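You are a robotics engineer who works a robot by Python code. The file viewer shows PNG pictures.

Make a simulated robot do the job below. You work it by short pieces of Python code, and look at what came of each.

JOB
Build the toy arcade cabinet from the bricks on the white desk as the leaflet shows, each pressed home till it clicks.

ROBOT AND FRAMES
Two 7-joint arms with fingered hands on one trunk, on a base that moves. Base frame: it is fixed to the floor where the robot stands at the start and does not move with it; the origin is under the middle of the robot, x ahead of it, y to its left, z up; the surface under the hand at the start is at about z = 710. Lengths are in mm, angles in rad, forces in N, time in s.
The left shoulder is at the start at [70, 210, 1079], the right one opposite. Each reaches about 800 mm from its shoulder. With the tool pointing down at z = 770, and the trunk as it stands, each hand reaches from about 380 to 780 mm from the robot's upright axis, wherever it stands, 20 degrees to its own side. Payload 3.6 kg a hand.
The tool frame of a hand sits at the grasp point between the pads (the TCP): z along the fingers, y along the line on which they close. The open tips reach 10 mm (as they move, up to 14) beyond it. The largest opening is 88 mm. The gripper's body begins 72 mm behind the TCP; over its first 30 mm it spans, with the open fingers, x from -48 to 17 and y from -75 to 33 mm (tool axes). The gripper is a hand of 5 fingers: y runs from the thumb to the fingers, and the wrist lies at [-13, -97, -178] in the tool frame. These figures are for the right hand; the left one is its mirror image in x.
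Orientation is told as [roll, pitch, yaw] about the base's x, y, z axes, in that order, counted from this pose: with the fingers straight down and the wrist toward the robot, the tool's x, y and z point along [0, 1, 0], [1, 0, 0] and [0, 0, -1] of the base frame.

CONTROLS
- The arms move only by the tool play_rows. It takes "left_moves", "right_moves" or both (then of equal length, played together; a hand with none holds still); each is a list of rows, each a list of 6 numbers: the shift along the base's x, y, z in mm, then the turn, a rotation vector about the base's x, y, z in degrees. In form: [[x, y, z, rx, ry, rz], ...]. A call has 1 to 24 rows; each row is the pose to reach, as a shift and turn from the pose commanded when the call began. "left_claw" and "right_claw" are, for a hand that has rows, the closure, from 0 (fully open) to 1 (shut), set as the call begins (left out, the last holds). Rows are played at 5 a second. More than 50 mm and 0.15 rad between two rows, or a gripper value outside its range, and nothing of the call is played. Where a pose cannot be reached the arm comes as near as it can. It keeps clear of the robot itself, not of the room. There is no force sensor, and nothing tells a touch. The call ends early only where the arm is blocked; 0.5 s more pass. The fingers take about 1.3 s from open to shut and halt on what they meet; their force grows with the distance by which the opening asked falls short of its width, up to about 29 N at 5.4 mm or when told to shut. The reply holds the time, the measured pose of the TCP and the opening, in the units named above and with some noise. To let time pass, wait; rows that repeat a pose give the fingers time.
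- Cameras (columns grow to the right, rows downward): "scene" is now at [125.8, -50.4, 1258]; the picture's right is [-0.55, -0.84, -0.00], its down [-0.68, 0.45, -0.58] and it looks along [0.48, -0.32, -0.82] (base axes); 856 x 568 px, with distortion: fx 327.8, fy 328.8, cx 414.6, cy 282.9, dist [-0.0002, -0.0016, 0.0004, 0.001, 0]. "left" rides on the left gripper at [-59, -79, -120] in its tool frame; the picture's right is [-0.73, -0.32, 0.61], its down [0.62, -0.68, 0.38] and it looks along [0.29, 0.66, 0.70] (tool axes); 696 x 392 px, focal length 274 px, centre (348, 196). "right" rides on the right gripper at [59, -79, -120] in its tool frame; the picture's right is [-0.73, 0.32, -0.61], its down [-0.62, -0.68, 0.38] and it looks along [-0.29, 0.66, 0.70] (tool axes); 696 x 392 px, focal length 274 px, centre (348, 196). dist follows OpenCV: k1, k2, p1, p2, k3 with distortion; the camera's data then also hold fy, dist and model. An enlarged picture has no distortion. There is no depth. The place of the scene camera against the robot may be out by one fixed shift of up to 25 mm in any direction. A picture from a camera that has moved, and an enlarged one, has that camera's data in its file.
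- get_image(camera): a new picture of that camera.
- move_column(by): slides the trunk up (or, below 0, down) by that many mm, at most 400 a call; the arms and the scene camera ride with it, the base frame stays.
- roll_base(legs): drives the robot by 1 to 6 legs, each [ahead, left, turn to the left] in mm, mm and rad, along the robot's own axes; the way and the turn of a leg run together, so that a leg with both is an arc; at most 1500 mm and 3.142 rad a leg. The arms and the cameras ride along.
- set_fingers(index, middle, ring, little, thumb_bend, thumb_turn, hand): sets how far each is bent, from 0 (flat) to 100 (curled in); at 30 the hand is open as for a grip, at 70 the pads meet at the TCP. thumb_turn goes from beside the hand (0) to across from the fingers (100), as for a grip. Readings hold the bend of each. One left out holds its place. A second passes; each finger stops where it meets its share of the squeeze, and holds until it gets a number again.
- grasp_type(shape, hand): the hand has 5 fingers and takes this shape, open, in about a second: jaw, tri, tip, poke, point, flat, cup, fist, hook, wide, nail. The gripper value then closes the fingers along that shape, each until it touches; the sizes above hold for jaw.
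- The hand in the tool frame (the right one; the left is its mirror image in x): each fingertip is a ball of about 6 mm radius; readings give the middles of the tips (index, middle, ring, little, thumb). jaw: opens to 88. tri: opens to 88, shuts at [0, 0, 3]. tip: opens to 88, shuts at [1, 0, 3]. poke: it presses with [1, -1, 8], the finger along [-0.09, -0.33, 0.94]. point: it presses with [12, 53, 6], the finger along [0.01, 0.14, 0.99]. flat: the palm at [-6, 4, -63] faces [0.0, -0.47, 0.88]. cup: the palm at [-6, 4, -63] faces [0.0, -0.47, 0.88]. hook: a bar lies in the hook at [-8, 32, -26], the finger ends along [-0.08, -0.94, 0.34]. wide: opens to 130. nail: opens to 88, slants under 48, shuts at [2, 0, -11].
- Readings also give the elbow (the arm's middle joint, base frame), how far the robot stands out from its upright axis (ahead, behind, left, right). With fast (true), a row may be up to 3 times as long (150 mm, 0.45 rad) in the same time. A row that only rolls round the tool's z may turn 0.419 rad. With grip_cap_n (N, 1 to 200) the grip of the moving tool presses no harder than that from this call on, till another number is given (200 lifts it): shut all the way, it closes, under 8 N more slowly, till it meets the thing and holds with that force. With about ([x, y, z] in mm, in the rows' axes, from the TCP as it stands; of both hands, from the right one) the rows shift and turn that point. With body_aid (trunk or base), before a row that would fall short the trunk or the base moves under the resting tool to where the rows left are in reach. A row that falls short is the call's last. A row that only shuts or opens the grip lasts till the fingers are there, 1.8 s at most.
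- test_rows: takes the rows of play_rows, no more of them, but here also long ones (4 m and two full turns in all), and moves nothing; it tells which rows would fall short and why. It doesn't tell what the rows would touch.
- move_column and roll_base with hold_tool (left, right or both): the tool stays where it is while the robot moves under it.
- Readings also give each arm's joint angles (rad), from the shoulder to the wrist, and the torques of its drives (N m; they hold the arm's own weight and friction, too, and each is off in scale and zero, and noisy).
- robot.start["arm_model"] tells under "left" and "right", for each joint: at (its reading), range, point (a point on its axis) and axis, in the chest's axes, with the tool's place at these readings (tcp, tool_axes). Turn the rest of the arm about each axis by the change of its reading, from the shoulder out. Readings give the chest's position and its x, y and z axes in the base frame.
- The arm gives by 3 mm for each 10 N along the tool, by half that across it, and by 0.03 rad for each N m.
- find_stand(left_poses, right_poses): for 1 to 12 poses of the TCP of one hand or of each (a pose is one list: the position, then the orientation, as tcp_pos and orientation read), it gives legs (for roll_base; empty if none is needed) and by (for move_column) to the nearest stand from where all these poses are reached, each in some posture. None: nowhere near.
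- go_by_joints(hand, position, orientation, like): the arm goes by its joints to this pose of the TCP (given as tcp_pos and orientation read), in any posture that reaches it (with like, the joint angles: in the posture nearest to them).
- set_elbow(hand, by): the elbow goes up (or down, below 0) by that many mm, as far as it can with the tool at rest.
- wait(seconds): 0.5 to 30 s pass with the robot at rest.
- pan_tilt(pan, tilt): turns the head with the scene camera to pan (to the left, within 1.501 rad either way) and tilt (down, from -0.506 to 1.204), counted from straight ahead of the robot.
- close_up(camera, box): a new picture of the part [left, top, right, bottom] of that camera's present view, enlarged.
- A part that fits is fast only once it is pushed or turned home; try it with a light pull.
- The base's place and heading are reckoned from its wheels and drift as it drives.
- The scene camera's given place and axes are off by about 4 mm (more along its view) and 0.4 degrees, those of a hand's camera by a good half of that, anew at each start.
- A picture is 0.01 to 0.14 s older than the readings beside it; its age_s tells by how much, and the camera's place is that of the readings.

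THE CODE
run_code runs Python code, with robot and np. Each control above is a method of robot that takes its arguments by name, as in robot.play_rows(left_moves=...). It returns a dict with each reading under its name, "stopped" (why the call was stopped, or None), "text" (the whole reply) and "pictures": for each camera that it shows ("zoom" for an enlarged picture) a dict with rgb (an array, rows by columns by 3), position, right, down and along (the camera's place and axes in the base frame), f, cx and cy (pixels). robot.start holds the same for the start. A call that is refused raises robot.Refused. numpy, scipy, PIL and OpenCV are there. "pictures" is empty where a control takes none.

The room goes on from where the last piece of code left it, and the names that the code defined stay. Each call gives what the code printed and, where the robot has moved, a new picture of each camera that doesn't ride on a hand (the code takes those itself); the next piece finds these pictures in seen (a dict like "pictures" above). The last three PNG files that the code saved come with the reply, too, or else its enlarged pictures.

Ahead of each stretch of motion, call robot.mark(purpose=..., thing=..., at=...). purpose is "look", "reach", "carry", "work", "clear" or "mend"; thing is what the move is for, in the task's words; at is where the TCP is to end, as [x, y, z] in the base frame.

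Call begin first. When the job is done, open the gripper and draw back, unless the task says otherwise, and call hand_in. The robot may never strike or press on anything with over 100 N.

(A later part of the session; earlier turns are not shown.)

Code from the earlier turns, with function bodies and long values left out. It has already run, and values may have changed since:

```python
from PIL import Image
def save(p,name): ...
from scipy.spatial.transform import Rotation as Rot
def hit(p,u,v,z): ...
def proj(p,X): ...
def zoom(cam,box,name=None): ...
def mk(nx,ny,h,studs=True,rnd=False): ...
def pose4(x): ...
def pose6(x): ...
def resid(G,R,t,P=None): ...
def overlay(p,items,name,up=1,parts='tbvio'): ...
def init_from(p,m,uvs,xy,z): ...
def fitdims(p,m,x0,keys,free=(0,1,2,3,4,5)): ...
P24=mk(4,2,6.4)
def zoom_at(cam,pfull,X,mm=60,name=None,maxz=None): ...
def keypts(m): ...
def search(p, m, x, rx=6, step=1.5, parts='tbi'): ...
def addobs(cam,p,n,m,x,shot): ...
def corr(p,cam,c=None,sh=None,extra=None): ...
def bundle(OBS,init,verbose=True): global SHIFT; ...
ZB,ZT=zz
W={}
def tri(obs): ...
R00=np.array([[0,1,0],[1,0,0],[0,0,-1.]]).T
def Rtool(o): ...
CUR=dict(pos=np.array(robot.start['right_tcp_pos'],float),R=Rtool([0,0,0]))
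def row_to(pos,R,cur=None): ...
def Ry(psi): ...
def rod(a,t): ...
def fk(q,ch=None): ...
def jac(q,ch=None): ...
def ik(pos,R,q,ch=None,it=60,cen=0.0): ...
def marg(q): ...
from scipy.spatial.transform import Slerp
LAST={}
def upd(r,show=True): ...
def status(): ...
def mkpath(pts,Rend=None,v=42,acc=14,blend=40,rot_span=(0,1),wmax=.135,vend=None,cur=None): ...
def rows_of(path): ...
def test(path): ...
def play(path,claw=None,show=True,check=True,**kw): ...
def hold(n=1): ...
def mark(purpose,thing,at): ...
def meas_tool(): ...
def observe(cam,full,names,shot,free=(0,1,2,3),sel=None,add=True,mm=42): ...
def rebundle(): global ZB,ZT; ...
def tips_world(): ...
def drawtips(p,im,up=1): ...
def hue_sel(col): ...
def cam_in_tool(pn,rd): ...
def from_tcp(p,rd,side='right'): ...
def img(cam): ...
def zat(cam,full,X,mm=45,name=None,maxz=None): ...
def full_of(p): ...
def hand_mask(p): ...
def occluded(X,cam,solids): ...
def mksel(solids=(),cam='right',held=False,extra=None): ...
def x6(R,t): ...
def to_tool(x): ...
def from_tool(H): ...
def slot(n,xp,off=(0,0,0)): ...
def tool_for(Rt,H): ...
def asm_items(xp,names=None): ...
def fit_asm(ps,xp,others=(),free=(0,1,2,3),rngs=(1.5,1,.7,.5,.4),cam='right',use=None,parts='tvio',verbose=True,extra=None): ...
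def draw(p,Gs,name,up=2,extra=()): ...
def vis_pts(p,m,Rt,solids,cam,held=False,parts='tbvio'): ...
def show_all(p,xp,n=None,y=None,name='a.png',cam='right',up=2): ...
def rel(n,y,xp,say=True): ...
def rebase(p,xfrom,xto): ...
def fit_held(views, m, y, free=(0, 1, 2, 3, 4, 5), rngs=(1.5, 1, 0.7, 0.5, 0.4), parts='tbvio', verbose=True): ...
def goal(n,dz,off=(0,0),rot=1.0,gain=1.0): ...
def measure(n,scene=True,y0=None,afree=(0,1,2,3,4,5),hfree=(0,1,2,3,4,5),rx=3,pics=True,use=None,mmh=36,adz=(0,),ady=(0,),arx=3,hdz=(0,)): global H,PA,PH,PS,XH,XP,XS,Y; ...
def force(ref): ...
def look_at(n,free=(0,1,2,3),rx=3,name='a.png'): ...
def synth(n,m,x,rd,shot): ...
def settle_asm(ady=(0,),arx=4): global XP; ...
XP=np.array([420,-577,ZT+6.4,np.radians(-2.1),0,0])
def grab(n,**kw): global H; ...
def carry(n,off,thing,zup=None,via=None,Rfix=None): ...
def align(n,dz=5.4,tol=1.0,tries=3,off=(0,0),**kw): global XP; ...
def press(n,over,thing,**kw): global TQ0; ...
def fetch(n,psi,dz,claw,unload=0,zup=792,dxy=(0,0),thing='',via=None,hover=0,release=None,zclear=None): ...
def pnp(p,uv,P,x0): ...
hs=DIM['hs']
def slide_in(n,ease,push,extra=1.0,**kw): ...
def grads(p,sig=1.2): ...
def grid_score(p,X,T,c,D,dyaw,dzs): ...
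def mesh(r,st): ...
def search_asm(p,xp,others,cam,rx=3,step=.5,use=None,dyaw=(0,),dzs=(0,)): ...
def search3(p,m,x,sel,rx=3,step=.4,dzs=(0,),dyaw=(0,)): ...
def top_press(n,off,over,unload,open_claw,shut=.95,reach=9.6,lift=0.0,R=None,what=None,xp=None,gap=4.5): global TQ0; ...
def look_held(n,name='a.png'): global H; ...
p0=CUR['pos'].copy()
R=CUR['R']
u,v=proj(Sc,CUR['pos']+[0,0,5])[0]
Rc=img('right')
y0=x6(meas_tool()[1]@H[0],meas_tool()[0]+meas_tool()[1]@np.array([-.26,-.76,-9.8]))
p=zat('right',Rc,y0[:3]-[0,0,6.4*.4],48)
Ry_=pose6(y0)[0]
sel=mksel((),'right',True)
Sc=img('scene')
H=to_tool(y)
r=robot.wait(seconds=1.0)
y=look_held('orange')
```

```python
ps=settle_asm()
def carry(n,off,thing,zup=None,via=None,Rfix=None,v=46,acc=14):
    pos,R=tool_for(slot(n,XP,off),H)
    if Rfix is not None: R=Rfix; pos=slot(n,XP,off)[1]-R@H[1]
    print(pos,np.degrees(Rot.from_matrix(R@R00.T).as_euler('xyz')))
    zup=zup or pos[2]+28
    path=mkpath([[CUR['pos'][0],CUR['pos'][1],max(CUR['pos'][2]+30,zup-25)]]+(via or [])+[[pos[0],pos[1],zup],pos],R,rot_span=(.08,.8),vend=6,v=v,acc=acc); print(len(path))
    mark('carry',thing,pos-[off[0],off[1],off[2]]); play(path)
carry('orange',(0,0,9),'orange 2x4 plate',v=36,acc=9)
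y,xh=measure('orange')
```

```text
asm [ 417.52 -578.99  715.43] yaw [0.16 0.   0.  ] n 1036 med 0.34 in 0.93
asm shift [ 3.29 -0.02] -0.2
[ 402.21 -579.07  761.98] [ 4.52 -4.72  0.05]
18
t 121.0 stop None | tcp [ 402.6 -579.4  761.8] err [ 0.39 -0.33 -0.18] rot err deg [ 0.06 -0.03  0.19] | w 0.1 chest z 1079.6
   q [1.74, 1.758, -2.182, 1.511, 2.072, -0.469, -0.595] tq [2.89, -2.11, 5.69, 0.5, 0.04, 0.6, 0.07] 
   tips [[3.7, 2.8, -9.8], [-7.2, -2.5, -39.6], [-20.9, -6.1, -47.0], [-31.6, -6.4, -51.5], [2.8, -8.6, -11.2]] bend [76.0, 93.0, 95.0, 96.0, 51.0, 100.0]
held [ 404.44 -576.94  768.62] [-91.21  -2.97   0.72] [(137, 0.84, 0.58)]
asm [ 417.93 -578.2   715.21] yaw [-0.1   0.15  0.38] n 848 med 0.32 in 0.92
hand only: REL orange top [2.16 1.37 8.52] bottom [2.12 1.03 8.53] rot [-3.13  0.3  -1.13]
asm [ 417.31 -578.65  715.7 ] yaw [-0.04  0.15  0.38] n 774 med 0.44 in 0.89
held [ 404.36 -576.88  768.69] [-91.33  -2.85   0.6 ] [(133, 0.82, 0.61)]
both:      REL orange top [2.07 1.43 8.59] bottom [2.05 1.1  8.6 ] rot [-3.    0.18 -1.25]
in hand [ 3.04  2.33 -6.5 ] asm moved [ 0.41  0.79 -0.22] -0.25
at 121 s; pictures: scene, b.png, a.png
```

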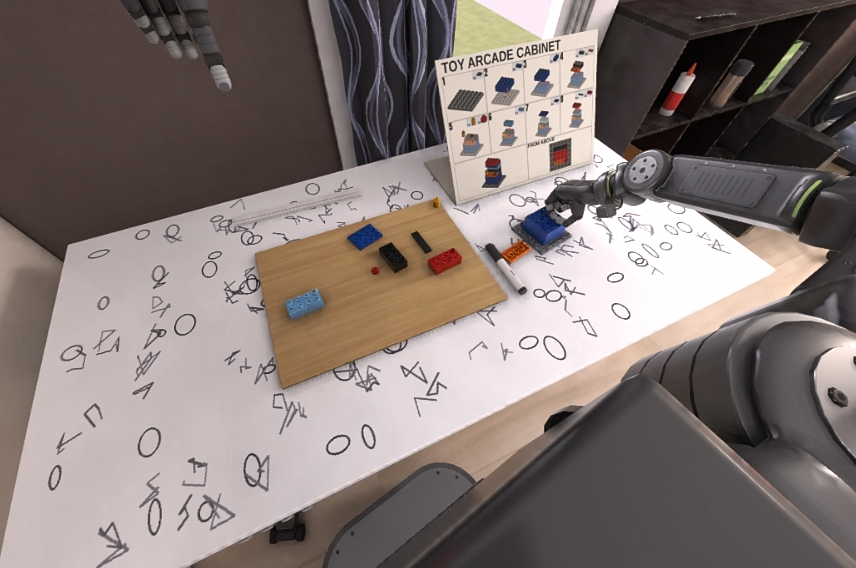

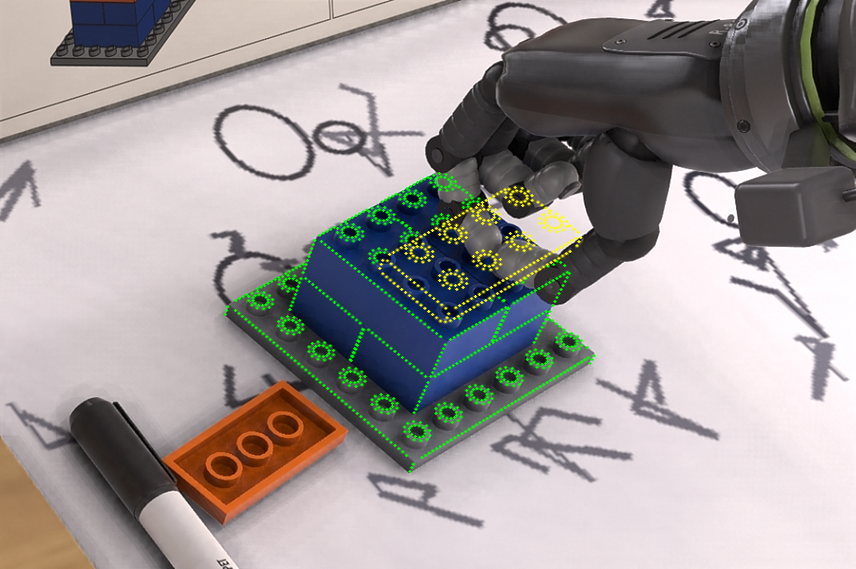

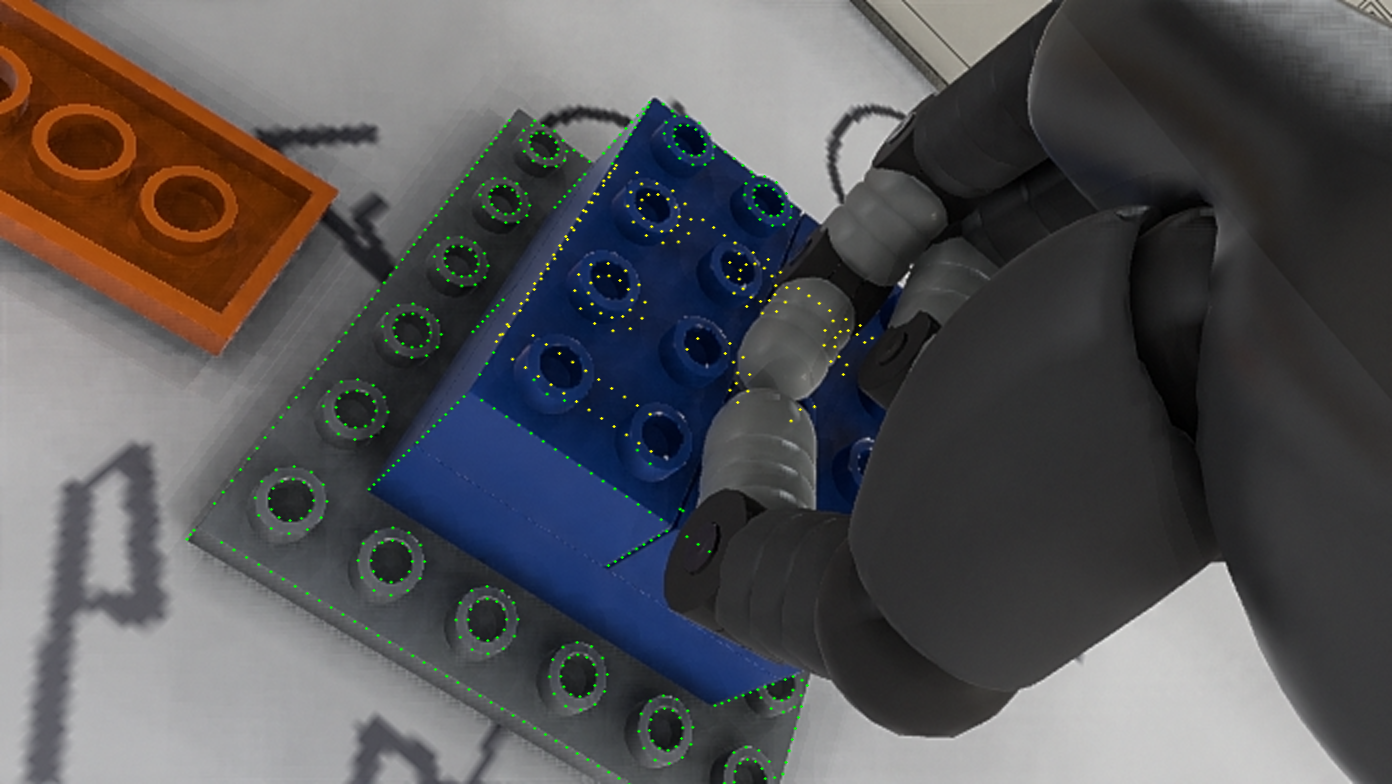

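```python
XP[:2]=(XH[:2]+XS[:2])/2; XP[3]=XH[3]
T24=mk(4,2,6.4,False)
Sc=img('scene'); Rc=img('right')
c=[hit(PS,u,v,ZT+10.75) for u,v in [(163,457),(281,381),(347,431),(226,513)]]; print(np.array(c))
c0=np.mean(c,0); d=(c[1]+c[2]-c[0]-c[3]); xo=np.array([*c0,np.arctan2(d[1],d[0]),0,0])
ps=zat('scene',Sc,c0,40); pr=zat('right',Rc,c0,45)
xo=search3(ps,T24,xo,mksel((),'scene'),3); xo=fit_held([(ps,None)],T24,xo,(0,1,3),rngs=(.8,.6,.5,.4))
xo2=search3(pr,T24,xo,mksel((),'scene'),3); xo2=fit_held([(pr,None)],T24,xo2,(0,1,2,3,4,5),rngs=(.8,.6,.5,.4))
overlay(ps,[(T24,xo)],'a.png'); overlay(pr,[(T24,xo2)],'b.png')
print('pen',hit(Sc,490,246,ZT+8),hit(Sc,523,291,ZT+8),'XP',XP[:3])
AMS={}
for s in('left','right'):
    A=robot.start['arm_model'][s]; _u,_,_v=np.linalg.svd(np.array(A['tool_axes']).T); ja=np.array(A['axis'])
    AMS[s]=dict(Q0=np.array(A['at']),QR=np.array(A['range']),JP=np.array(A['point']),JA=ja/np.linalg.norm(ja,axis=1)[:,None],TCP0=np.array(A['tcp']),RT0=_u@_v)
def use_arm(s): globals().update(AMS[s])
def track(s,q,poses,n=14):
    use_arm(s); p0,R0_,_,_=fk(q); worst=(9,);emax=0
    for p1,R1 in poses:
        rv=Rot.from_matrix(R1@R0_.T).as_rotvec()
        for k in range(1,n+1):
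            q,e,pts=ik(p0+(np.array(p1)-p0)*k/n,Rot.from_rotvec(rv*k/n).as_matrix()@R0_,q,it=16,cen=.004); emax=max(emax,e)
            if k>2 and marg(q).min()<worst[0]: worst=(marg(q).min().round(2),marg(q).argmin()+1)
        p0,R0_=np.array(p1,float),R1
    use_arm('right'); return q,round(emax,1),worst,pts[3].round(),pts[5].round()
def RzY(z,y):
    z=np.array(z,float);z/=np.linalg.norm(z);y=np.array(y,float);y-=z*(y@z);y/=np.linalg.norm(y); return np.stack([np.cross(y,z),y,z],1)
qr=np.array(LAST['right_joint angles']); ql=np.array(LAST['left_joint angles'])
for M in ((480,-100,900),(480,-40,950)):
  for rho in (-20,0,20,45):
    a=np.radians(rho); Rr=RzY([0,1,0],[np.cos(a),0,np.sin(a)]); Rl=RzY([0,-1,0],[np.sin(a),0,-np.cos(a)])
    print(M,rho,'R',*track('right',qr,[((420,-497,730),Ry(0)),((420,-480,830),Ry(0)),(M,Rr)]))
    print('          L',*track('left',ql,[(np.array(M)+[0,70,0],Rl),(M,Rl)]))
```

```text
[[ 419.82 -454.07  719.78]
 [ 423.01 -514.92  719.78]
 [ 392.02 -517.35  719.78]
 [ 388.37 -454.85  719.78]]
held [ 405.53 -486.16  719.78] [-86.12   0.     0.  ] [(149, 0.21, 0.95)]
held [ 407.07 -485.13  718.19] [-85.99   0.81   0.33] [(151, 0.17, 0.98)]
pen [ 448.41 -451.23  717.03] [ 322.1  -426.67  717.03] XP [ 417.62 -578.43  715.43]
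(480, -100, 900) -20 R [ 0.82  1.16 -1.23  2.06  2.34 -0.07  0.64] 0.0 (np.float64(0.45), np.int64(4)) [ 184. -481.  985.] [ 385. -278.  921.]
          L [ 1.42  0.48 -1.63  1.59  2.27 -0.8   2.47] 0.0 (np.float64(0.18), np.int64(6)) [ 351.  326. 1036.] [501.  78. 995.]
(480, -100, 900) 0 R [ 0.31  0.96 -0.66  1.99  2.49 -0.21  0.  ] 0.0 (np.float64(0.11), np.int64(5)) [ 148. -452.  905.] [ 383. -278.  887.]
          L [ 1.55  0.51 -1.81  1.75  2.07 -0.5   2.44] 0.0 (np.float64(0.23), np.int64(6)) [ 350.  336. 1068.] [467.  78. 997.]
(480, -100, 900) 20 R [ 0.12  0.68 -0.36  1.88  2.44 -0.48 -0.39] 22.5 (np.float64(0.0), np.int64(5)) [ 125. -395.  839.] [ 393. -278.  855.]
          L [ 1.44  0.57 -1.71  1.88  1.36 -0.43  2.76] 0.0 (np.float64(0.24), np.int64(7)) [ 341.  350. 1040.] [435.  78. 987.]
(480, -100, 900) 45 R [ 0.13  0.44 -0.21  1.69  2.49 -0.85 -0.88] 143.6 (np.float64(0.0), np.int64(5)) [ 134. -336.  806.] [ 420. -278.  823.]
          L [ 0.85  0.53 -1.14  1.98  0.78 -0.7   2.49] 0.0 (np.float64(0.29), np.int64(7)) [287. 341. 905.] [402.  78. 960.]
(480, -40, 950) -20 R [ 0.86  1.02 -1.13  2.16  0.81 -0.27  2.23] 0.0 (np.float64(0.34), np.int64(4)) [ 217. -458.  969.] [ 385. -218.  971.]
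          L [ 1.51  0.66 -1.59  1.7   2.34 -0.91  2.47] 0.0 (np.float64(0.17), np.int64(6)) [ 329.  374. 1062.] [ 501.  138. 1045.]
(480, -40, 950) 0 R [ 1.15  1.04 -1.58  2.11  1.96  0.28  0.82] 0.0 (np.float64(0.35), np.int64(4)) [ 234. -460. 1006.] [ 383. -218.  937.]
          L [ 1.61  0.71 -1.73  1.85  2.15 -0.64  2.38] 0.0 (np.float64(0.23), np.int64(6)) [ 321.  388. 1086.] [ 467.  138. 1047.]
(480, -40, 950) 20 R [ 0.35  0.74 -0.64  2.02  2.41 -0.17 -0.26] 0.0 (np.float64(0.09), np.int64(5)) [ 173. -406.  864.] [ 393. -218.  905.]
          L [ 1.7   0.74 -1.87  1.99  1.77 -0.38  2.49] 0.0 (np.float64(0.28), np.int64(6)) [ 314.  396. 1103.] [ 435.  138. 1037.]
(480, -40, 950) 45 R [ 0.22  0.44 -0.36  1.84  2.42 -0.6  -0.78] 99.0 (np.float64(0.0), np.int64(5)) [ 158. -331.  810.] [ 420. -218.  873.]
          L [ 1.13  0.78 -1.3   2.1   0.98 -0.58  2.58] 0.0 (np.float64(0.34), np.int64(6)) [287. 406. 986.] [ 402.  138. 1010.]
at 121 s; pictures: a.png, b.png
```

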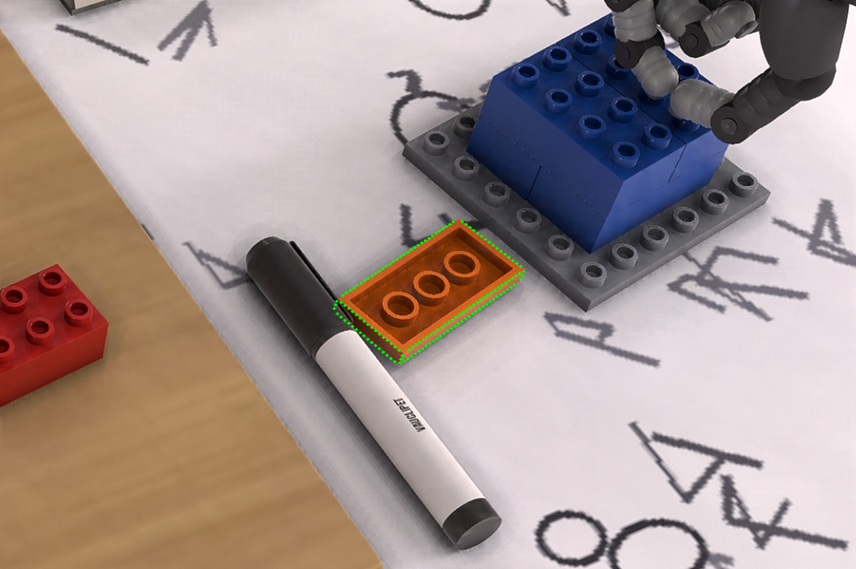

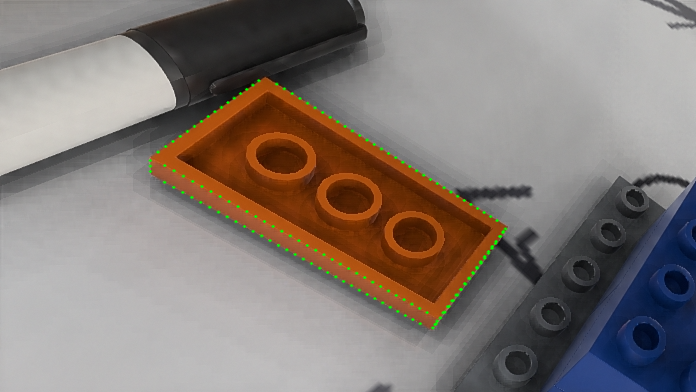

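```python
W['ou']=[T24,np.array([406.2,-485.7,ZT+10.3,np.radians(-86.1),0,0])]
mark('mend','pick up the fallen orange plate',[406,-486,719])
path=mkpath([CUR['pos']+[0,0,25],[406.2,-485.7,775]],Ry(3.9),blend=20); play(path,show=False,grip_cap_n=12)
r=robot.grasp_type(shape='tri',hand='right'); upd(r,False)
path=mkpath([[406.2,-485.7,ZT+10.3+4.0]],Ry(3.9),v=13,acc=6); play(path,claw=.5)
y=look_at('ou')
```

```text
t 125.6 stop None | tcp [ 404.9 -486.   723.1] err [-1.3  -0.3  -0.23] rot err deg [ 0.24 -0.1  -0.18] | w 43.9 chest z 1076.3
   q [1.473, 1.674, -2.058, 1.808, 1.244, -0.36, 0.26] tq [3.98, 0.73, 5.11, 0.82, -0.14, 0.69, 0.07] 
   tips [[7.1, 28.1, 3.1], [-6.5, 28.2, 3.2], [-20.9, -5.7, -46.1], [-31.5, -6.4, -52.0], [-0.4, -29.0, 2.8]] bend [50.0, 50.0, 95.0, 96.0, 51.0, 100.0]
held [ 405.49 -486.18  717.7 ] [-86.55   0.     0.  ] [(84, 0.16, 1.0)]
in tool [-0.24  0.56  5.4 ] rot [ 0.11 -0.23  0.27] vs map [-0.71 -0.48 -1.62]
at 126 s; pictures: scene, a.png
```

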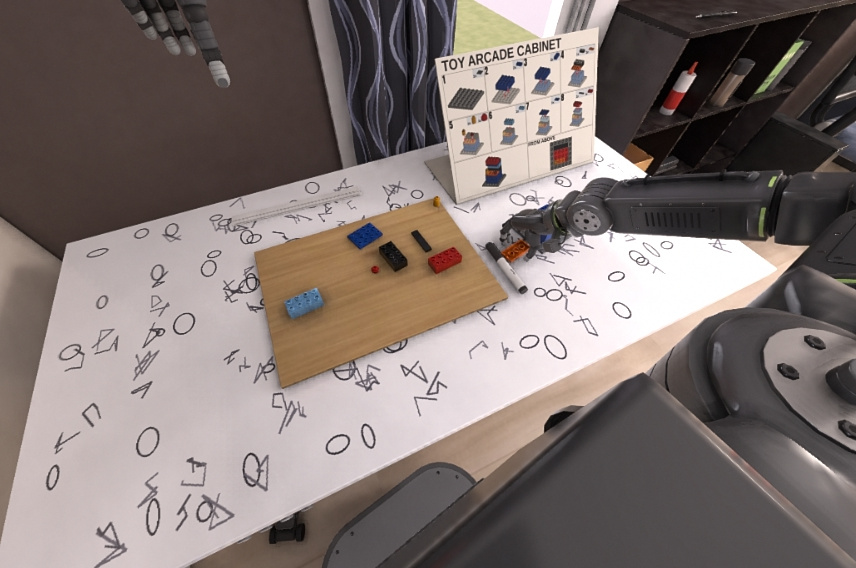

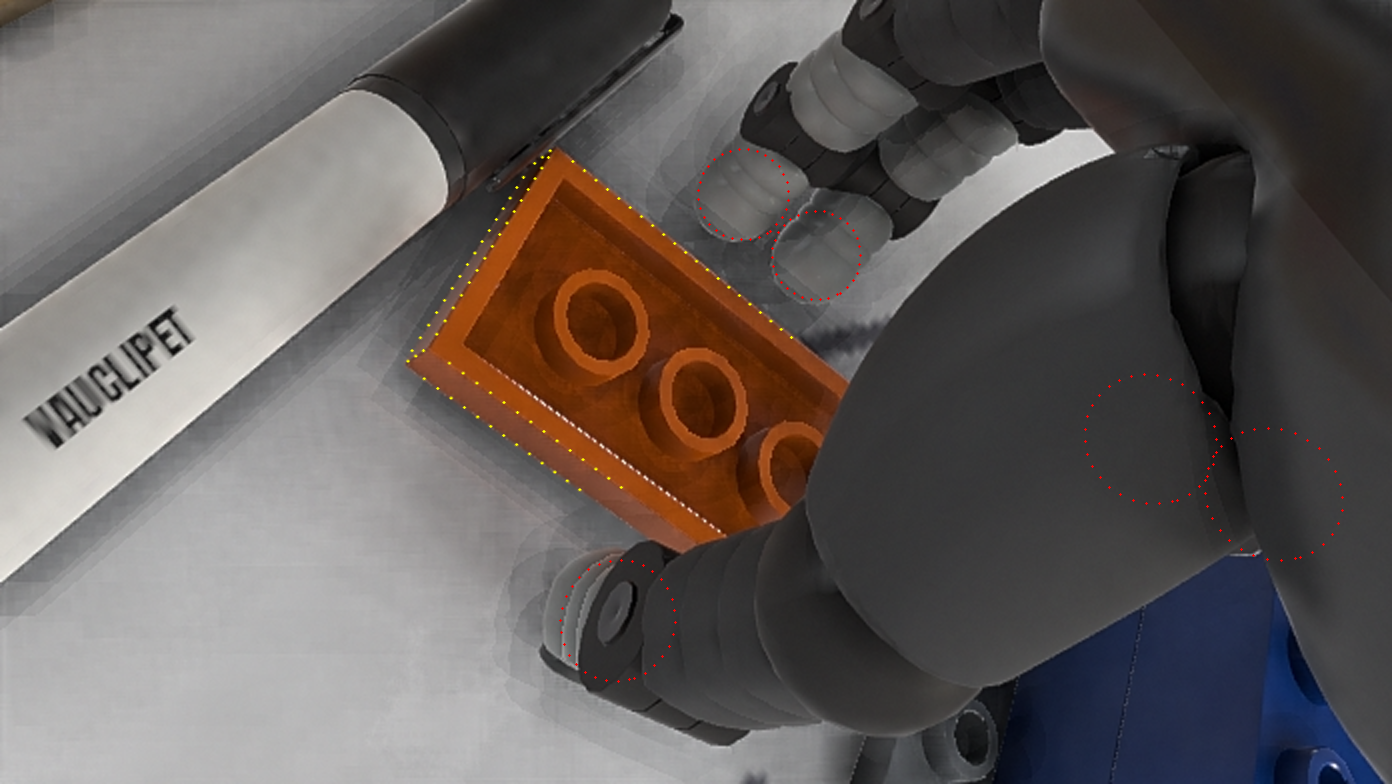

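```python
TQ0=LAST['right_joint torques']; W['ou'][1]=y.copy()
play([(CUR['pos']+CUR['R']@np.array([-.4,.4,s]),CUR['R']) for s in (3.5,5.6)],show=False); print('F',force(TQ0))
play(hold(1),claw=1.0,grip_cap_n=15,show=False); upd(robot.wait(seconds=.6)); print('F',force(TQ0))
y=look_at('ou',free=(0,1,2,3,4,5)); H=to_tool(y)
```

```text
F [ 1.03 -0.83 -4.28]
t 127.8 stop None | tcp [ 405.9 -486.6  719.1] err [-0.73 -0.53  1.37] rot err deg [ 0.23 -0.04 -0.12] | w 25.5 chest z 1076.4
   q [1.464, 1.66, -2.065, 1.794, 1.244, -0.346, 0.264] tq [3.02, 0.15, 3.83, 0.7, -0.01, 0.27, -0.05] 
   tips [[6.5, 15.8, 2.7], [-7.0, 16.3, 2.9], [-21.4, -5.9, -48.7], [-29.7, -6.7, -53.7], [-0.6, -22.4, 1.8]] bend [61.0, 61.0, 97.0, 98.0, 55.0, 100.0]
F [ 1.27  0.16 -4.63]
held [ 403.05 -486.7   717.96] [-85.46  -0.32   0.52] [(81, 0.18, 0.95)]
in tool [ 0.09 -2.86  1.14] rot [ 0.6  -0.51 -0.76] vs map [-2.44 -0.52  0.26]
at 128 s; pictures: scene, a.png
```

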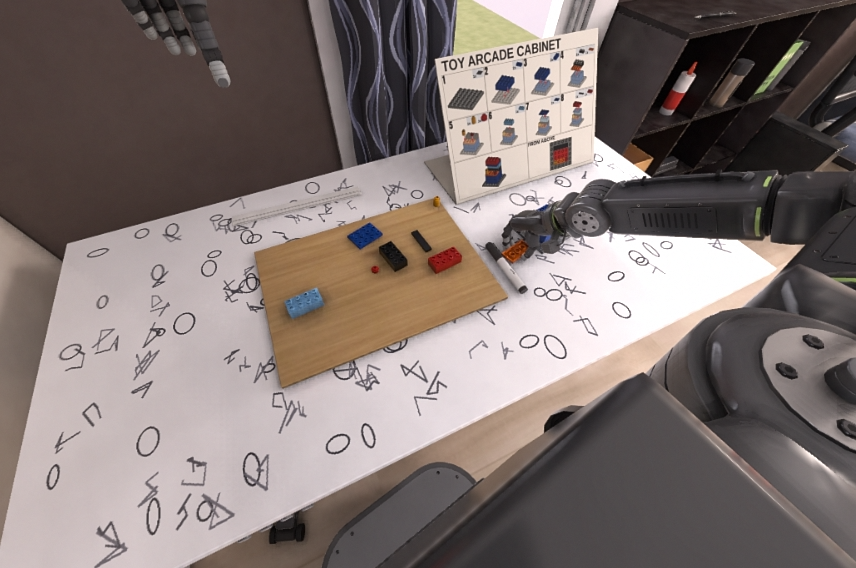

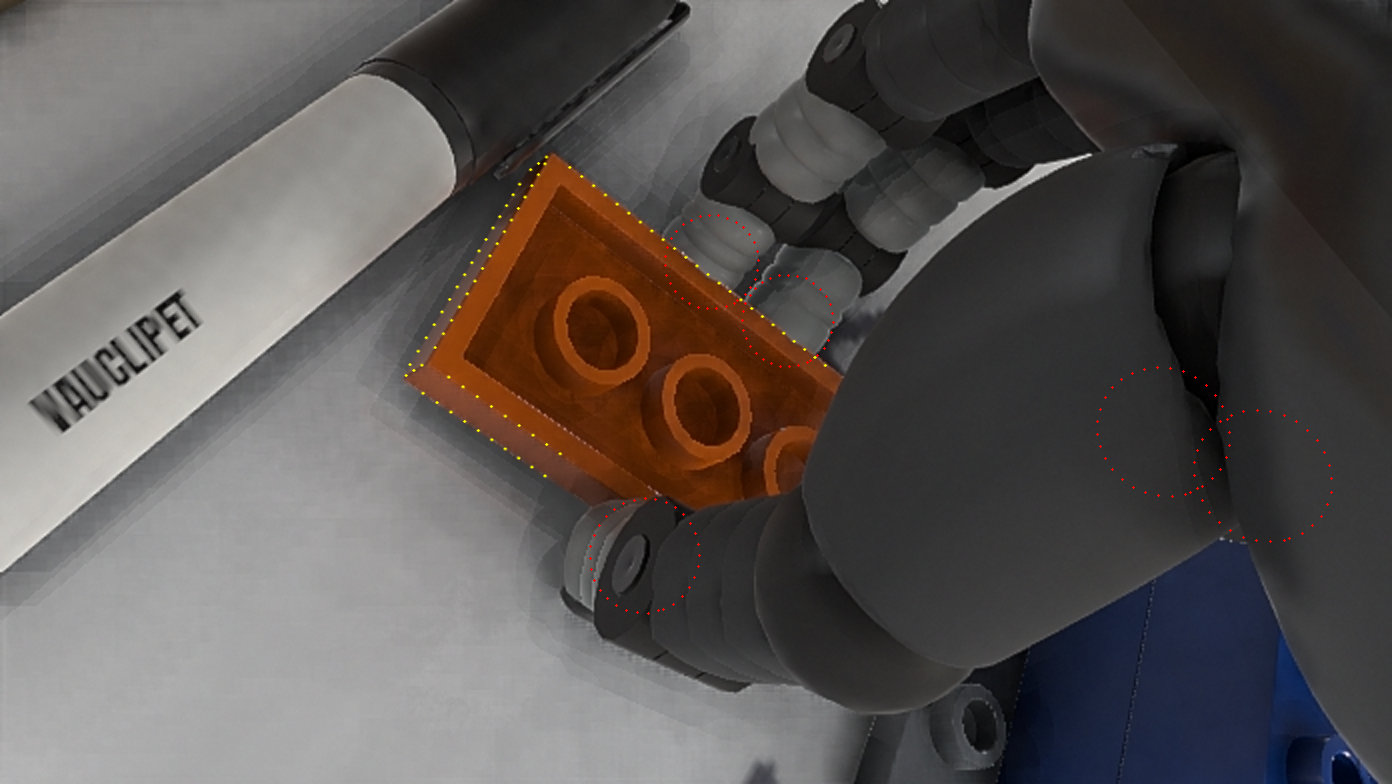

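```python
p0=CUR['pos'].copy(); R=CUR['R']
play([(p0+[0,-s*.15,s],R) for s in (2,6,11,16)])
y=look_held('ou')
```

```text
t 129.0 stop None | tcp [ 405.9 -489.   734. ] err [-0.73 -0.53  0.27] rot err deg [ 0.24 -0.16 -0.12] | w 23.6 chest z 1076.2
   q [1.475, 1.695, -2.025, 1.819, 1.29, -0.393, 0.208] tq [4.47, 1.01, 5.38, 0.77, -0.03, 0.58, 0.01] 
   tips [[6.5, 15.8, 2.7], [-8.0, 15.4, 2.5], [-20.9, -4.7, -53.6], [-30.8, -4.3, -59.1], [0.1, -23.5, 4.0]] bend [61.0, 61.0, 100.0, 100.0, 55.0, 100.0]
held [ 403.59 -489.48  731.89] [-86.02   0.02  -0.06] [(79, 0.14, 0.97)]
in tool [-0.34 -2.34  2.1 ] rot [ 0.11 -0.21 -0.2 ] vs map [ 0.55 -0.38 -0.97]
at 129 s; pictures: scene, a.png
```

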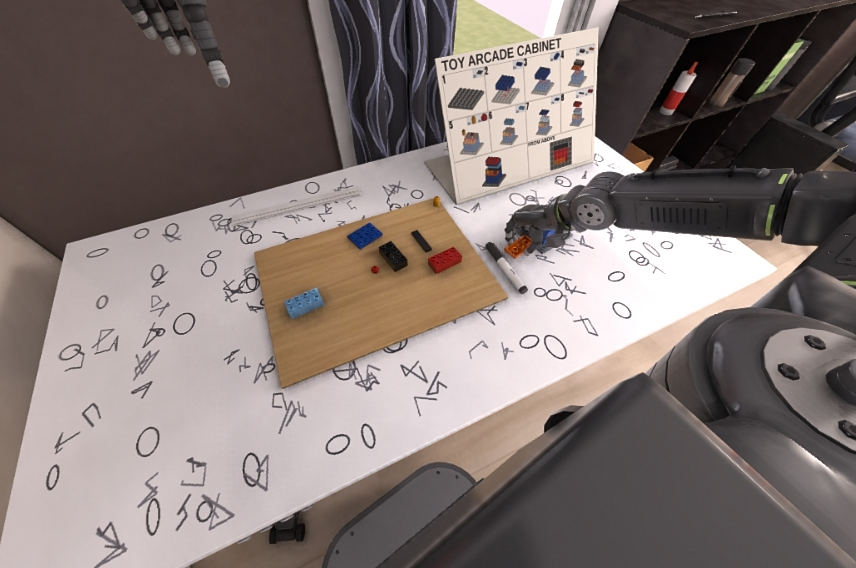

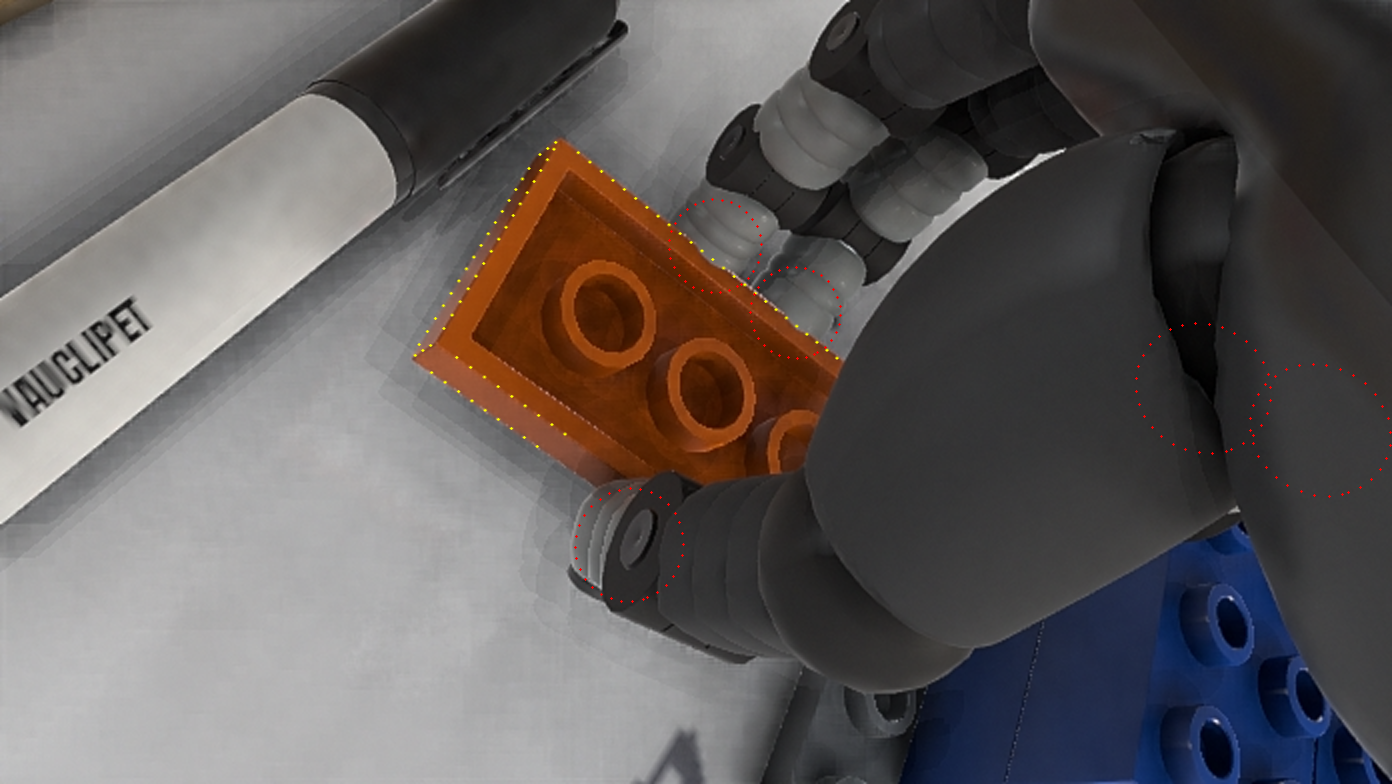

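```python
CURL=dict(pos=np.array(robot.start['left_tcp_pos'],float),R=Rtool([0,0,0]))
print(LAST['left_tcp_pos'],LAST['left_orientation'])
def rows_l(path): return [[round(float(v),3) for v in row_to(p,R,CURL)] for p,R in path]
def resample(path,cur,n):
    P=[(cur['pos'],cur['R'])]+list(path); t=np.linspace(0,len(path),n+1)[1:]
    X=np.array([p for p,_ in P]); S=Slerp(np.arange(len(P)),Rot.from_matrix([R for _,R in P]))
    return [(np.array([np.interp(s,np.arange(len(P)),X[:,k]) for k in range(3)]),S(s).as_matrix()) for s in t]
def play2(pl=None,pr=None,**kw):
    a={}
    if pl: a['left_moves']=rows_l(pl)
    if pr: a['right_moves']=rows_of(pr)
    t=robot.test_rows(**a)['text']
    if 'every row' not in t: raise RuntimeError(t)
    r=robot.play_rows(**a,**kw)
    if pl: CURL['pos']=pl[-1][0].copy(); CURL['R']=pl[-1][1].copy()
    if pr: CUR['pos']=pr[-1][0].copy(); CUR['R']=pr[-1][1].copy()
    upd(r); lstatus()
    if r['stopped']: print('STOPPED',r['text'])
def ltool(): return np.array(LAST['left_tcp_pos'],float),Rtool(LAST['left_orientation'])
def lstatus():
    p,R=ltool(); print('LEFT tcp',p,'err',p-CURL['pos'],np.degrees(Rot.from_matrix(R@CURL['R'].T).as_rotvec()),'w',LAST['left_width'],'q',LAST['left_joint angles'],'\n   tips',LAST['left_fingertips'],LAST['left_bend'])
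M=np.array([480,-90,850.]); a=np.radians(-15)
Rr=RzY([0,1,0],[np.cos(a),0,np.sin(a)]); Rl=RzY([0,-1,0],[np.sin(a),0,-np.cos(a)])
pr=mkpath([[410,-470,810],M],Rr,rot_span=(.2,.95),v=32,acc=8,blend=50)
pl=mkpath([[540,50,980],M+[0,75,0]],Rl,rot_span=(.02,.85),v=40,cur=CURL,blend=80)
n=max(len(pr),len(pl)); print(len(pr),len(pl)); pr=resample(pr,CUR,n); pl=resample(pl,CURL,n)
print(robot.test_rows(left_moves=rows_l(pl),right_moves=rows_of(pr))['text'])
print(robot.test_rows(left_moves=rows_l(pl+[(M+[0,12,0],Rl)]),right_moves=rows_of(pr+pr[-1:]))['text'])
print(track('right',np.array(LAST['right_joint angles']),[((410,-470,810),CUR['R']),(M,Rr)]))
print(track('left',np.array(LAST['left_joint angles']),[(M+[0,75,0],Rl),(M,Rl)]))
print(track('left',np.array(LAST['left_joint angles']),[(M+[0,75,0],Rl),(M,Rl),((528,-46,800),Ry(-5)),((528,-46,745),Ry(-5))]))
for (a_,_),(b_,_) in zip(pl,pr): print(a_.round(),b_.round(),round(np.linalg.norm(a_-b_)))
```

```text
[561.7, -81.4, 1117.9] [0.004, 0.005, -0.001]
20 21
every row is in reach
left fingertips at the last pose, as now bent (base frame): [[471.0, -16.0, 802.0], [457.0, -17.0, 805.0], [443.0, -14.0, 808.0], [431.0, 2.0, 814.0], [492.0, -14.0, 899.0]]
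right fingertips at the last pose, as now bent (base frame): [[497.0, -87.0, 853.0], [493.0, -87.0, 838.0], [470.0, -144.0, 831.0], [467.0, -149.0, 821.0], [458.0, -87.0, 856.0]]
every row is in reach
left fingertips at the last pose, as now bent (base frame): [[471.0, -79.0, 802.0], [457.0, -80.0, 805.0], [443.0, -77.0, 808.0], [431.0, -61.0, 814.0], [492.0, -77.0, 899.0]]
right fingertips at the last pose, as now bent (base frame): [[497.0, -87.0, 853.0], [493.0, -87.0, 838.0], [470.0, -144.0, 831.0], [467.0, -149.0, 821.0], [458.0, -87.0, 856.0]]
(array([ 0.49,  1.02, -0.97,  1.95,  2.5 , -0.13,  0.23]), np.float64(0.0), (np.float64(0.3), np.int64(5)), array([ 170., -459.,  924.]), array([ 383., -268.,  863.]))
(array([ 1.35,  0.5 , -1.67,  1.6 ,  2.2 , -0.71,  2.37]), np.float64(0.0), (np.float64(0.21), np.int64(6)), array([ 345.,  332., 1010.]), array([493.,  88., 947.]))
(array([ 1.58,  0.13, -2.08,  1.6 ,  0.82, -1.06,  1.76]), np.float64(0.0), (np.float64(0.21), np.int64(6)), array([ 378.,  225., 1065.]), array([433., -25., 923.]))
[ 562.  -76. 1112.] [ 407. -487.  739.] 576
[ 559.  -62. 1097.] [ 407. -484.  751.] 567
[ 557.  -49. 1083.] [ 408. -479.  769.] 553
[ 555.  -37. 1071.] [ 411. -467.  792.] 532
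[ 553.  -27. 1060.] [ 415. -444.  808.] 506
[ 551.  -17. 1050.] [ 420. -415.  815.] 481
[ 550.   -8. 1040.] [ 425. -387.  819.] 456
[ 548.    1. 1031.] [ 430. -360.  822.] 434
[ 546.    9. 1021.] [ 435. -337.  824.] 413
[ 544.   16. 1010.] [ 439. -314.  826.] 392
[541.  21. 999.] [ 443. -293.  829.] 371
[538.  26. 988.] [ 447. -271.  831.] 348
[534.  28. 975.] [ 451. -250.  833.] 324
[529.  29. 962.] [ 455. -228.  835.] 297
[524.  28. 949.] [ 459. -205.  838.] 266
[519.  25. 935.] [ 464. -179.  841.] 232
[512.  19. 919.] [ 469. -152.  844.] 192
[504.  11. 901.] [ 473. -126.  846.] 150
[492.  -2. 876.] [ 477. -107.  848.] 110
[483. -11. 858.] [479. -95. 849.] 84
[480. -15. 850.] [480. -90. 850.] 75
at 129 s; pictures: scene
```

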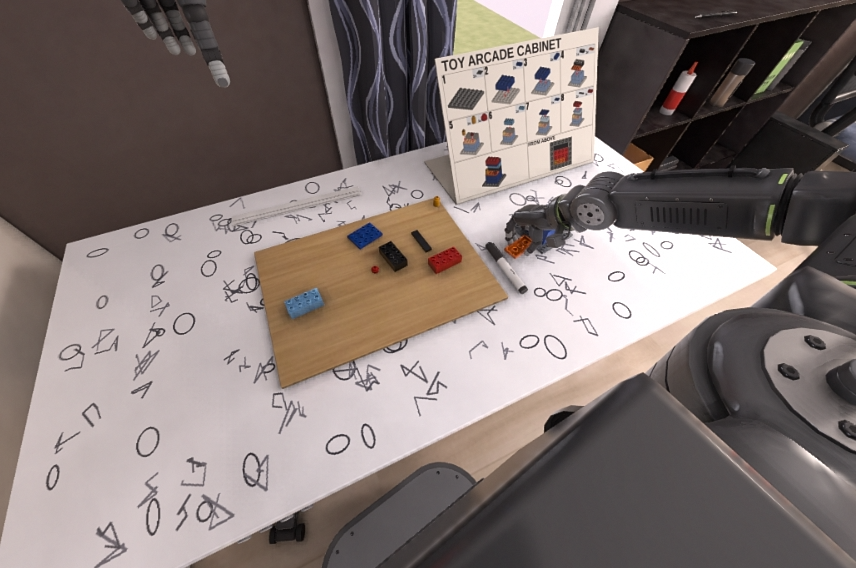

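```python
mark('mend','turn the orange plate over between the hands',M)
upd(robot.grasp_type(shape='tri',hand='left'),False)
play2(pl,pr,left_claw=.1)
Rc=img('right'); Lc=corr(from_tcp(robot.get_image(camera='left')['pictures']['left'],LAST,'left'),'left')
Ht=meas_tool(); Rw,tw=Ht[1]@H[0],Ht[0]+Ht[1]@H[1]
pL=corr(from_tcp(zoom_at('left',Lc,tw,60),LAST,'left'),'left'); pR=zat('right',Rc,tw,60)
Ro=Rw@Rot.from_euler('x',np.pi).as_matrix(); to=tw-Rw[:,2]*6.4   # the plate seen from its studs
overlay(pL,[(P24,(Ro,to))],'a.png',2); overlay(pR,[(T24,(Rw,tw))],'b.png',2);
```

```text
t 135.5 stop None | tcp [479.7 -88.8 850.6] err [-0.3  1.2  0.6] rot err deg [ 0.12 -0.05 -0.2 ] | w 23.6 chest z 1077.6
   q [0.508, 1.03, -1.0, 1.969, 2.634, -0.103, 0.101] tq [7.55, 4.38, 4.82, 2.7, -0.02, -0.02, -0.01] 
   tips [[6.5, 15.8, 2.7], [-8.0, 15.4, 2.5], [-20.6, -3.8, -55.5], [-30.8, -4.3, -59.1], [0.0, -22.6, 2.3]] bend [61.0, 61.0, 100.0, 100.0, 55.0, 100.0]
LEFT tcp [478.4 -13.  849.6] err [-1.6  2.  -0.4] [ 0.04 -0.11 -0.11] w 78.1 q [1.475, 0.691, -1.854, 1.684, 2.447, -0.71, 2.112] 
   tips [[-7.1, 45.5, 3.4], [7.0, 44.5, 3.2], [20.8, -6.0, -46.3], [31.3, -7.6, -52.3], [-0.2, -46.3, 2.6]] [34.0, 34.0, 95.0, 97.0, 35.0, 98.0]
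at 136 s; pictures: scene, a.png, b.png
```

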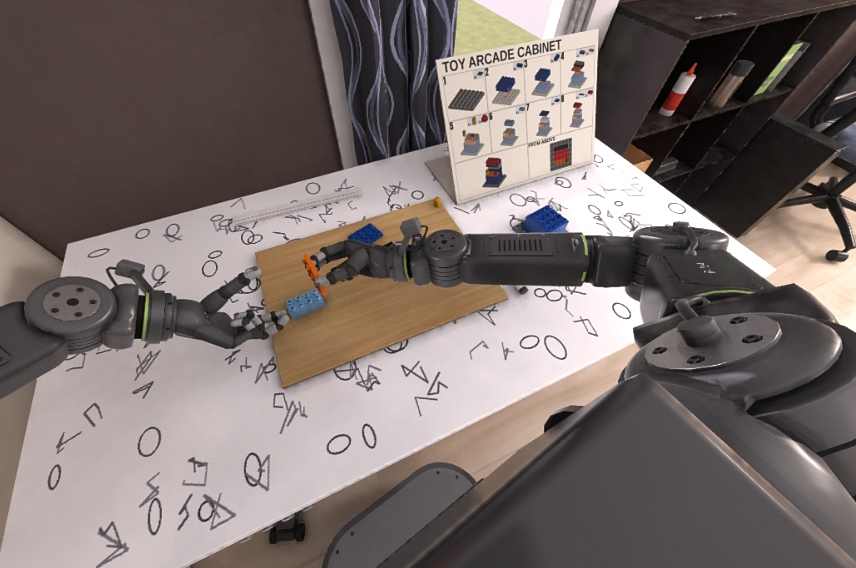

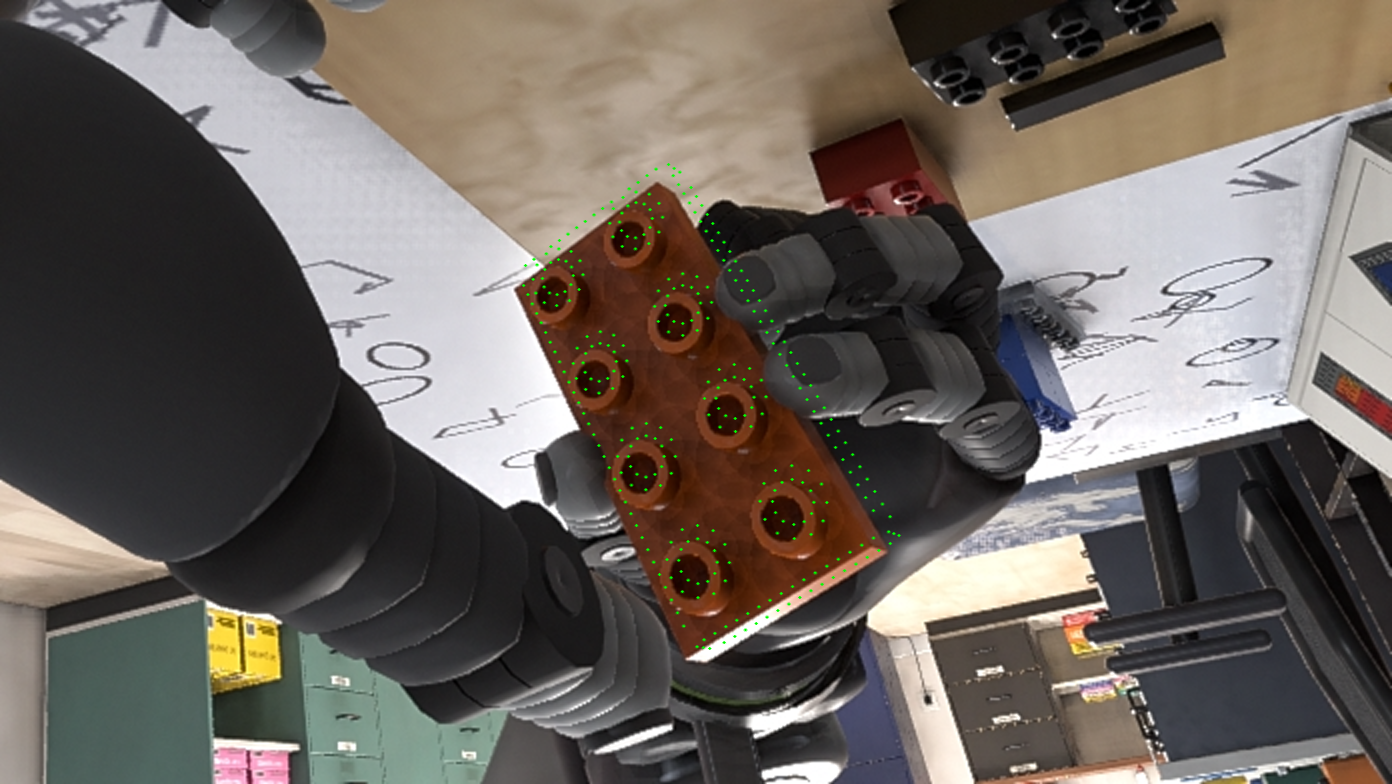

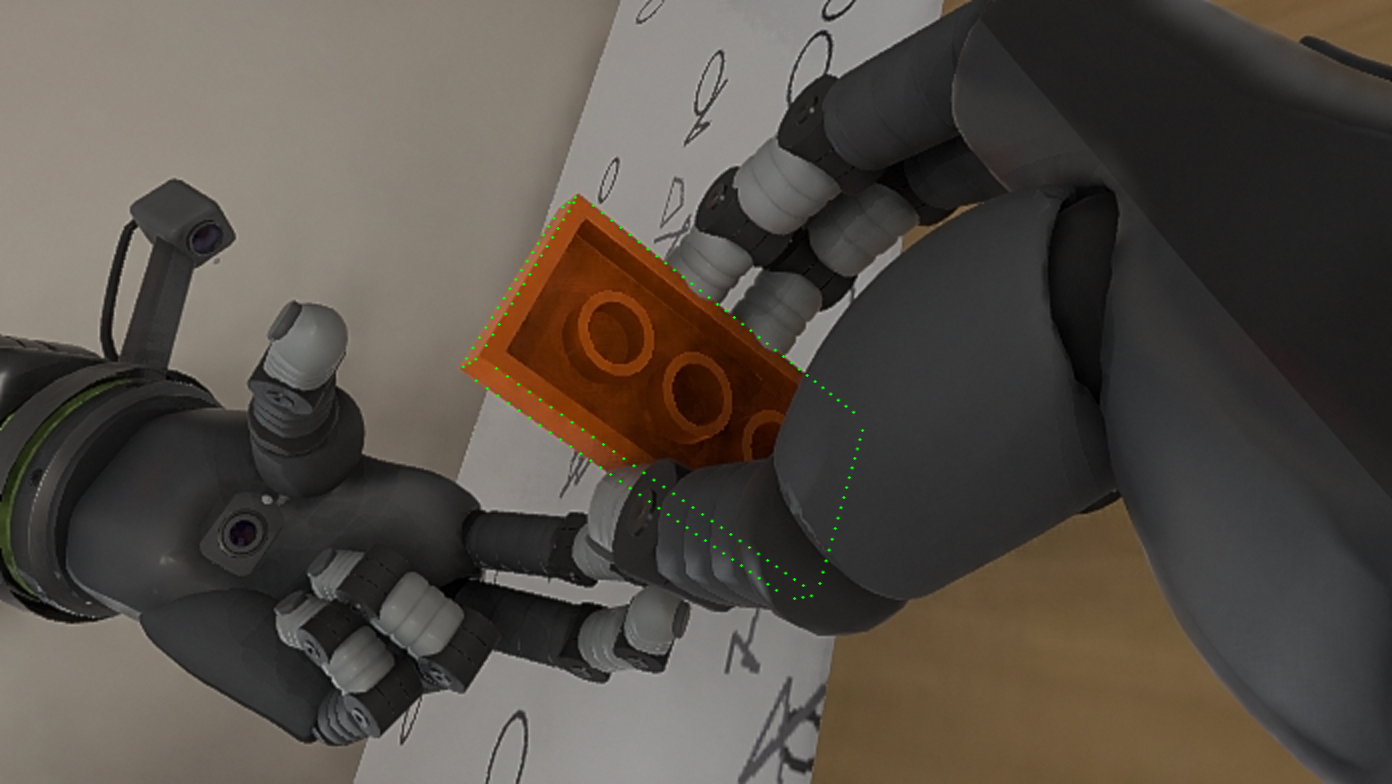

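```python
def fit_gen(p,m,R,t,sel=None,rx=3.6):
    q=dict(p); q['position']=R.T@(p['position']-t)
    for k in('right','down','along'): q[k]=R.T@p[k]
    s=sel or (lambda P,K,X,p_:np.ones(len(P),bool))
    y=search3(q,m,np.zeros(6),s,rx,dzs=(-2,0,2)); y=fit_held([(q,s)],m,y,rngs=(1,.8,.6,.5,.4)); R2,t2=pose6(y); return R@R2,t+R@t2
def limg(): return corr(from_tcp(robot.get_image(camera='left')['pictures']['left'],LAST,'left'),'left')
def lzat(full,X,mm): return corr(from_tcp(zoom_at('left',full,X,mm),LAST,'left'),'left')
Ro2,to2=fit_gen(pL,P24,Ro,to); pl_,Rl_=ltool()
print('by left cam, in left tool',Rl_.T@(to2-pl_),np.degrees(Rot.from_matrix((Rl_.T@Ro2)@np.round(Rl_.T@Ro2).T).as_rotvec()))
print('by right cam, in left tool',Rl_.T@(to-pl_))
tt=(Rl_.T@(to2-pl_)+Rl_.T@(to-pl_))/2
g=CURL['pos']+Rl_@(tt-np.array([0,0,-.2])); print(g)
mark('mend','take the orange plate with the left hand',g)
play2(mkpath([g],Rl,v=16,acc=5,cur=CURL))
def handover_view():
    Sc=img('scene'); u,v=proj(Sc,M+[0,10,0])[0]; p=corr(zoom('scene',[u-54,v-36,u+54,v+36]),'scene'); save(p,'a.png')
    Lc=limg(); pL=lzat(Lc,to,50); Ro2,to2=fit_gen(pL,P24,Ro,to); pl_,Rl_=ltool(); print('in left tool',Rl_.T@(to2-pl_),np.degrees(Rot.from_matrix((Rl_.T@Ro2)@np.round(Rl_.T@Ro2).T).as_rotvec()))
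    overlay(pL,[(P24,(Ro2,to2))],'b.png',1); Rc=img('right'); zat('right',Rc,tw,50,'c.png'); return Ro2,to2
Ro2,to2=handover_view()
```

```text
held [ 0.08  3.6  -3.91] [ 0.1  -0.72 -0.01] [(333, 0.21, 0.96)]
by left cam, in left tool [ 4.81 -0.97 71.2 ] [ 0.1  -0.75  0.03]
by right cam, in left tool [ 1.22 -1.05 67.29]
[477.22 -84.44 851.7 ]
t 137.6 stop None | tcp [479.7 -89.1 850.6] err [-0.3  0.9  0.6] rot err deg [ 0.12 -0.05 -0.2 ] | w 23.6 chest z 1077.6
   q [0.508, 1.031, -1.0, 1.969, 2.634, -0.103, 0.101] tq [7.43, 4.29, 4.96, 2.5, -0.03, -0.04, 0.01] 
   tips [[5.6, 15.8, 3.0], [-6.3, 16.0, 3.1], [-20.6, -3.8, -55.5], [-30.8, -4.3, -59.1], [0.0, -22.6, 2.3]] bend [61.0, 61.0, 100.0, 100.0, 55.0, 100.0]
LEFT tcp [474.5 -82.6 852.7] err [-2.72  1.84  1.  ] [ 0.06 -0.11 -0.17] w 78.1 q [1.489, 0.513, -1.862, 1.646, 2.405, -0.609, 2.241] 
   tips [[-7.1, 45.5, 3.4], [7.0, 44.5, 3.2], [20.8, -6.0, -46.3], [31.3, -7.6, -52.3], [-0.2, -46.3, 2.6]] [34.0, 34.0, 95.0, 97.0, 35.0, 98.0]
held [ 0.5   3.73 -4.7 ] [-0.48 -0.73 -0.79] [(291, 0.25, 0.92)]
in left tool [0.49 1.53 2.38] [-0.65 -0.82  0.6 ]
at 138 s; pictures: scene, a.png, b.png, c.png
```

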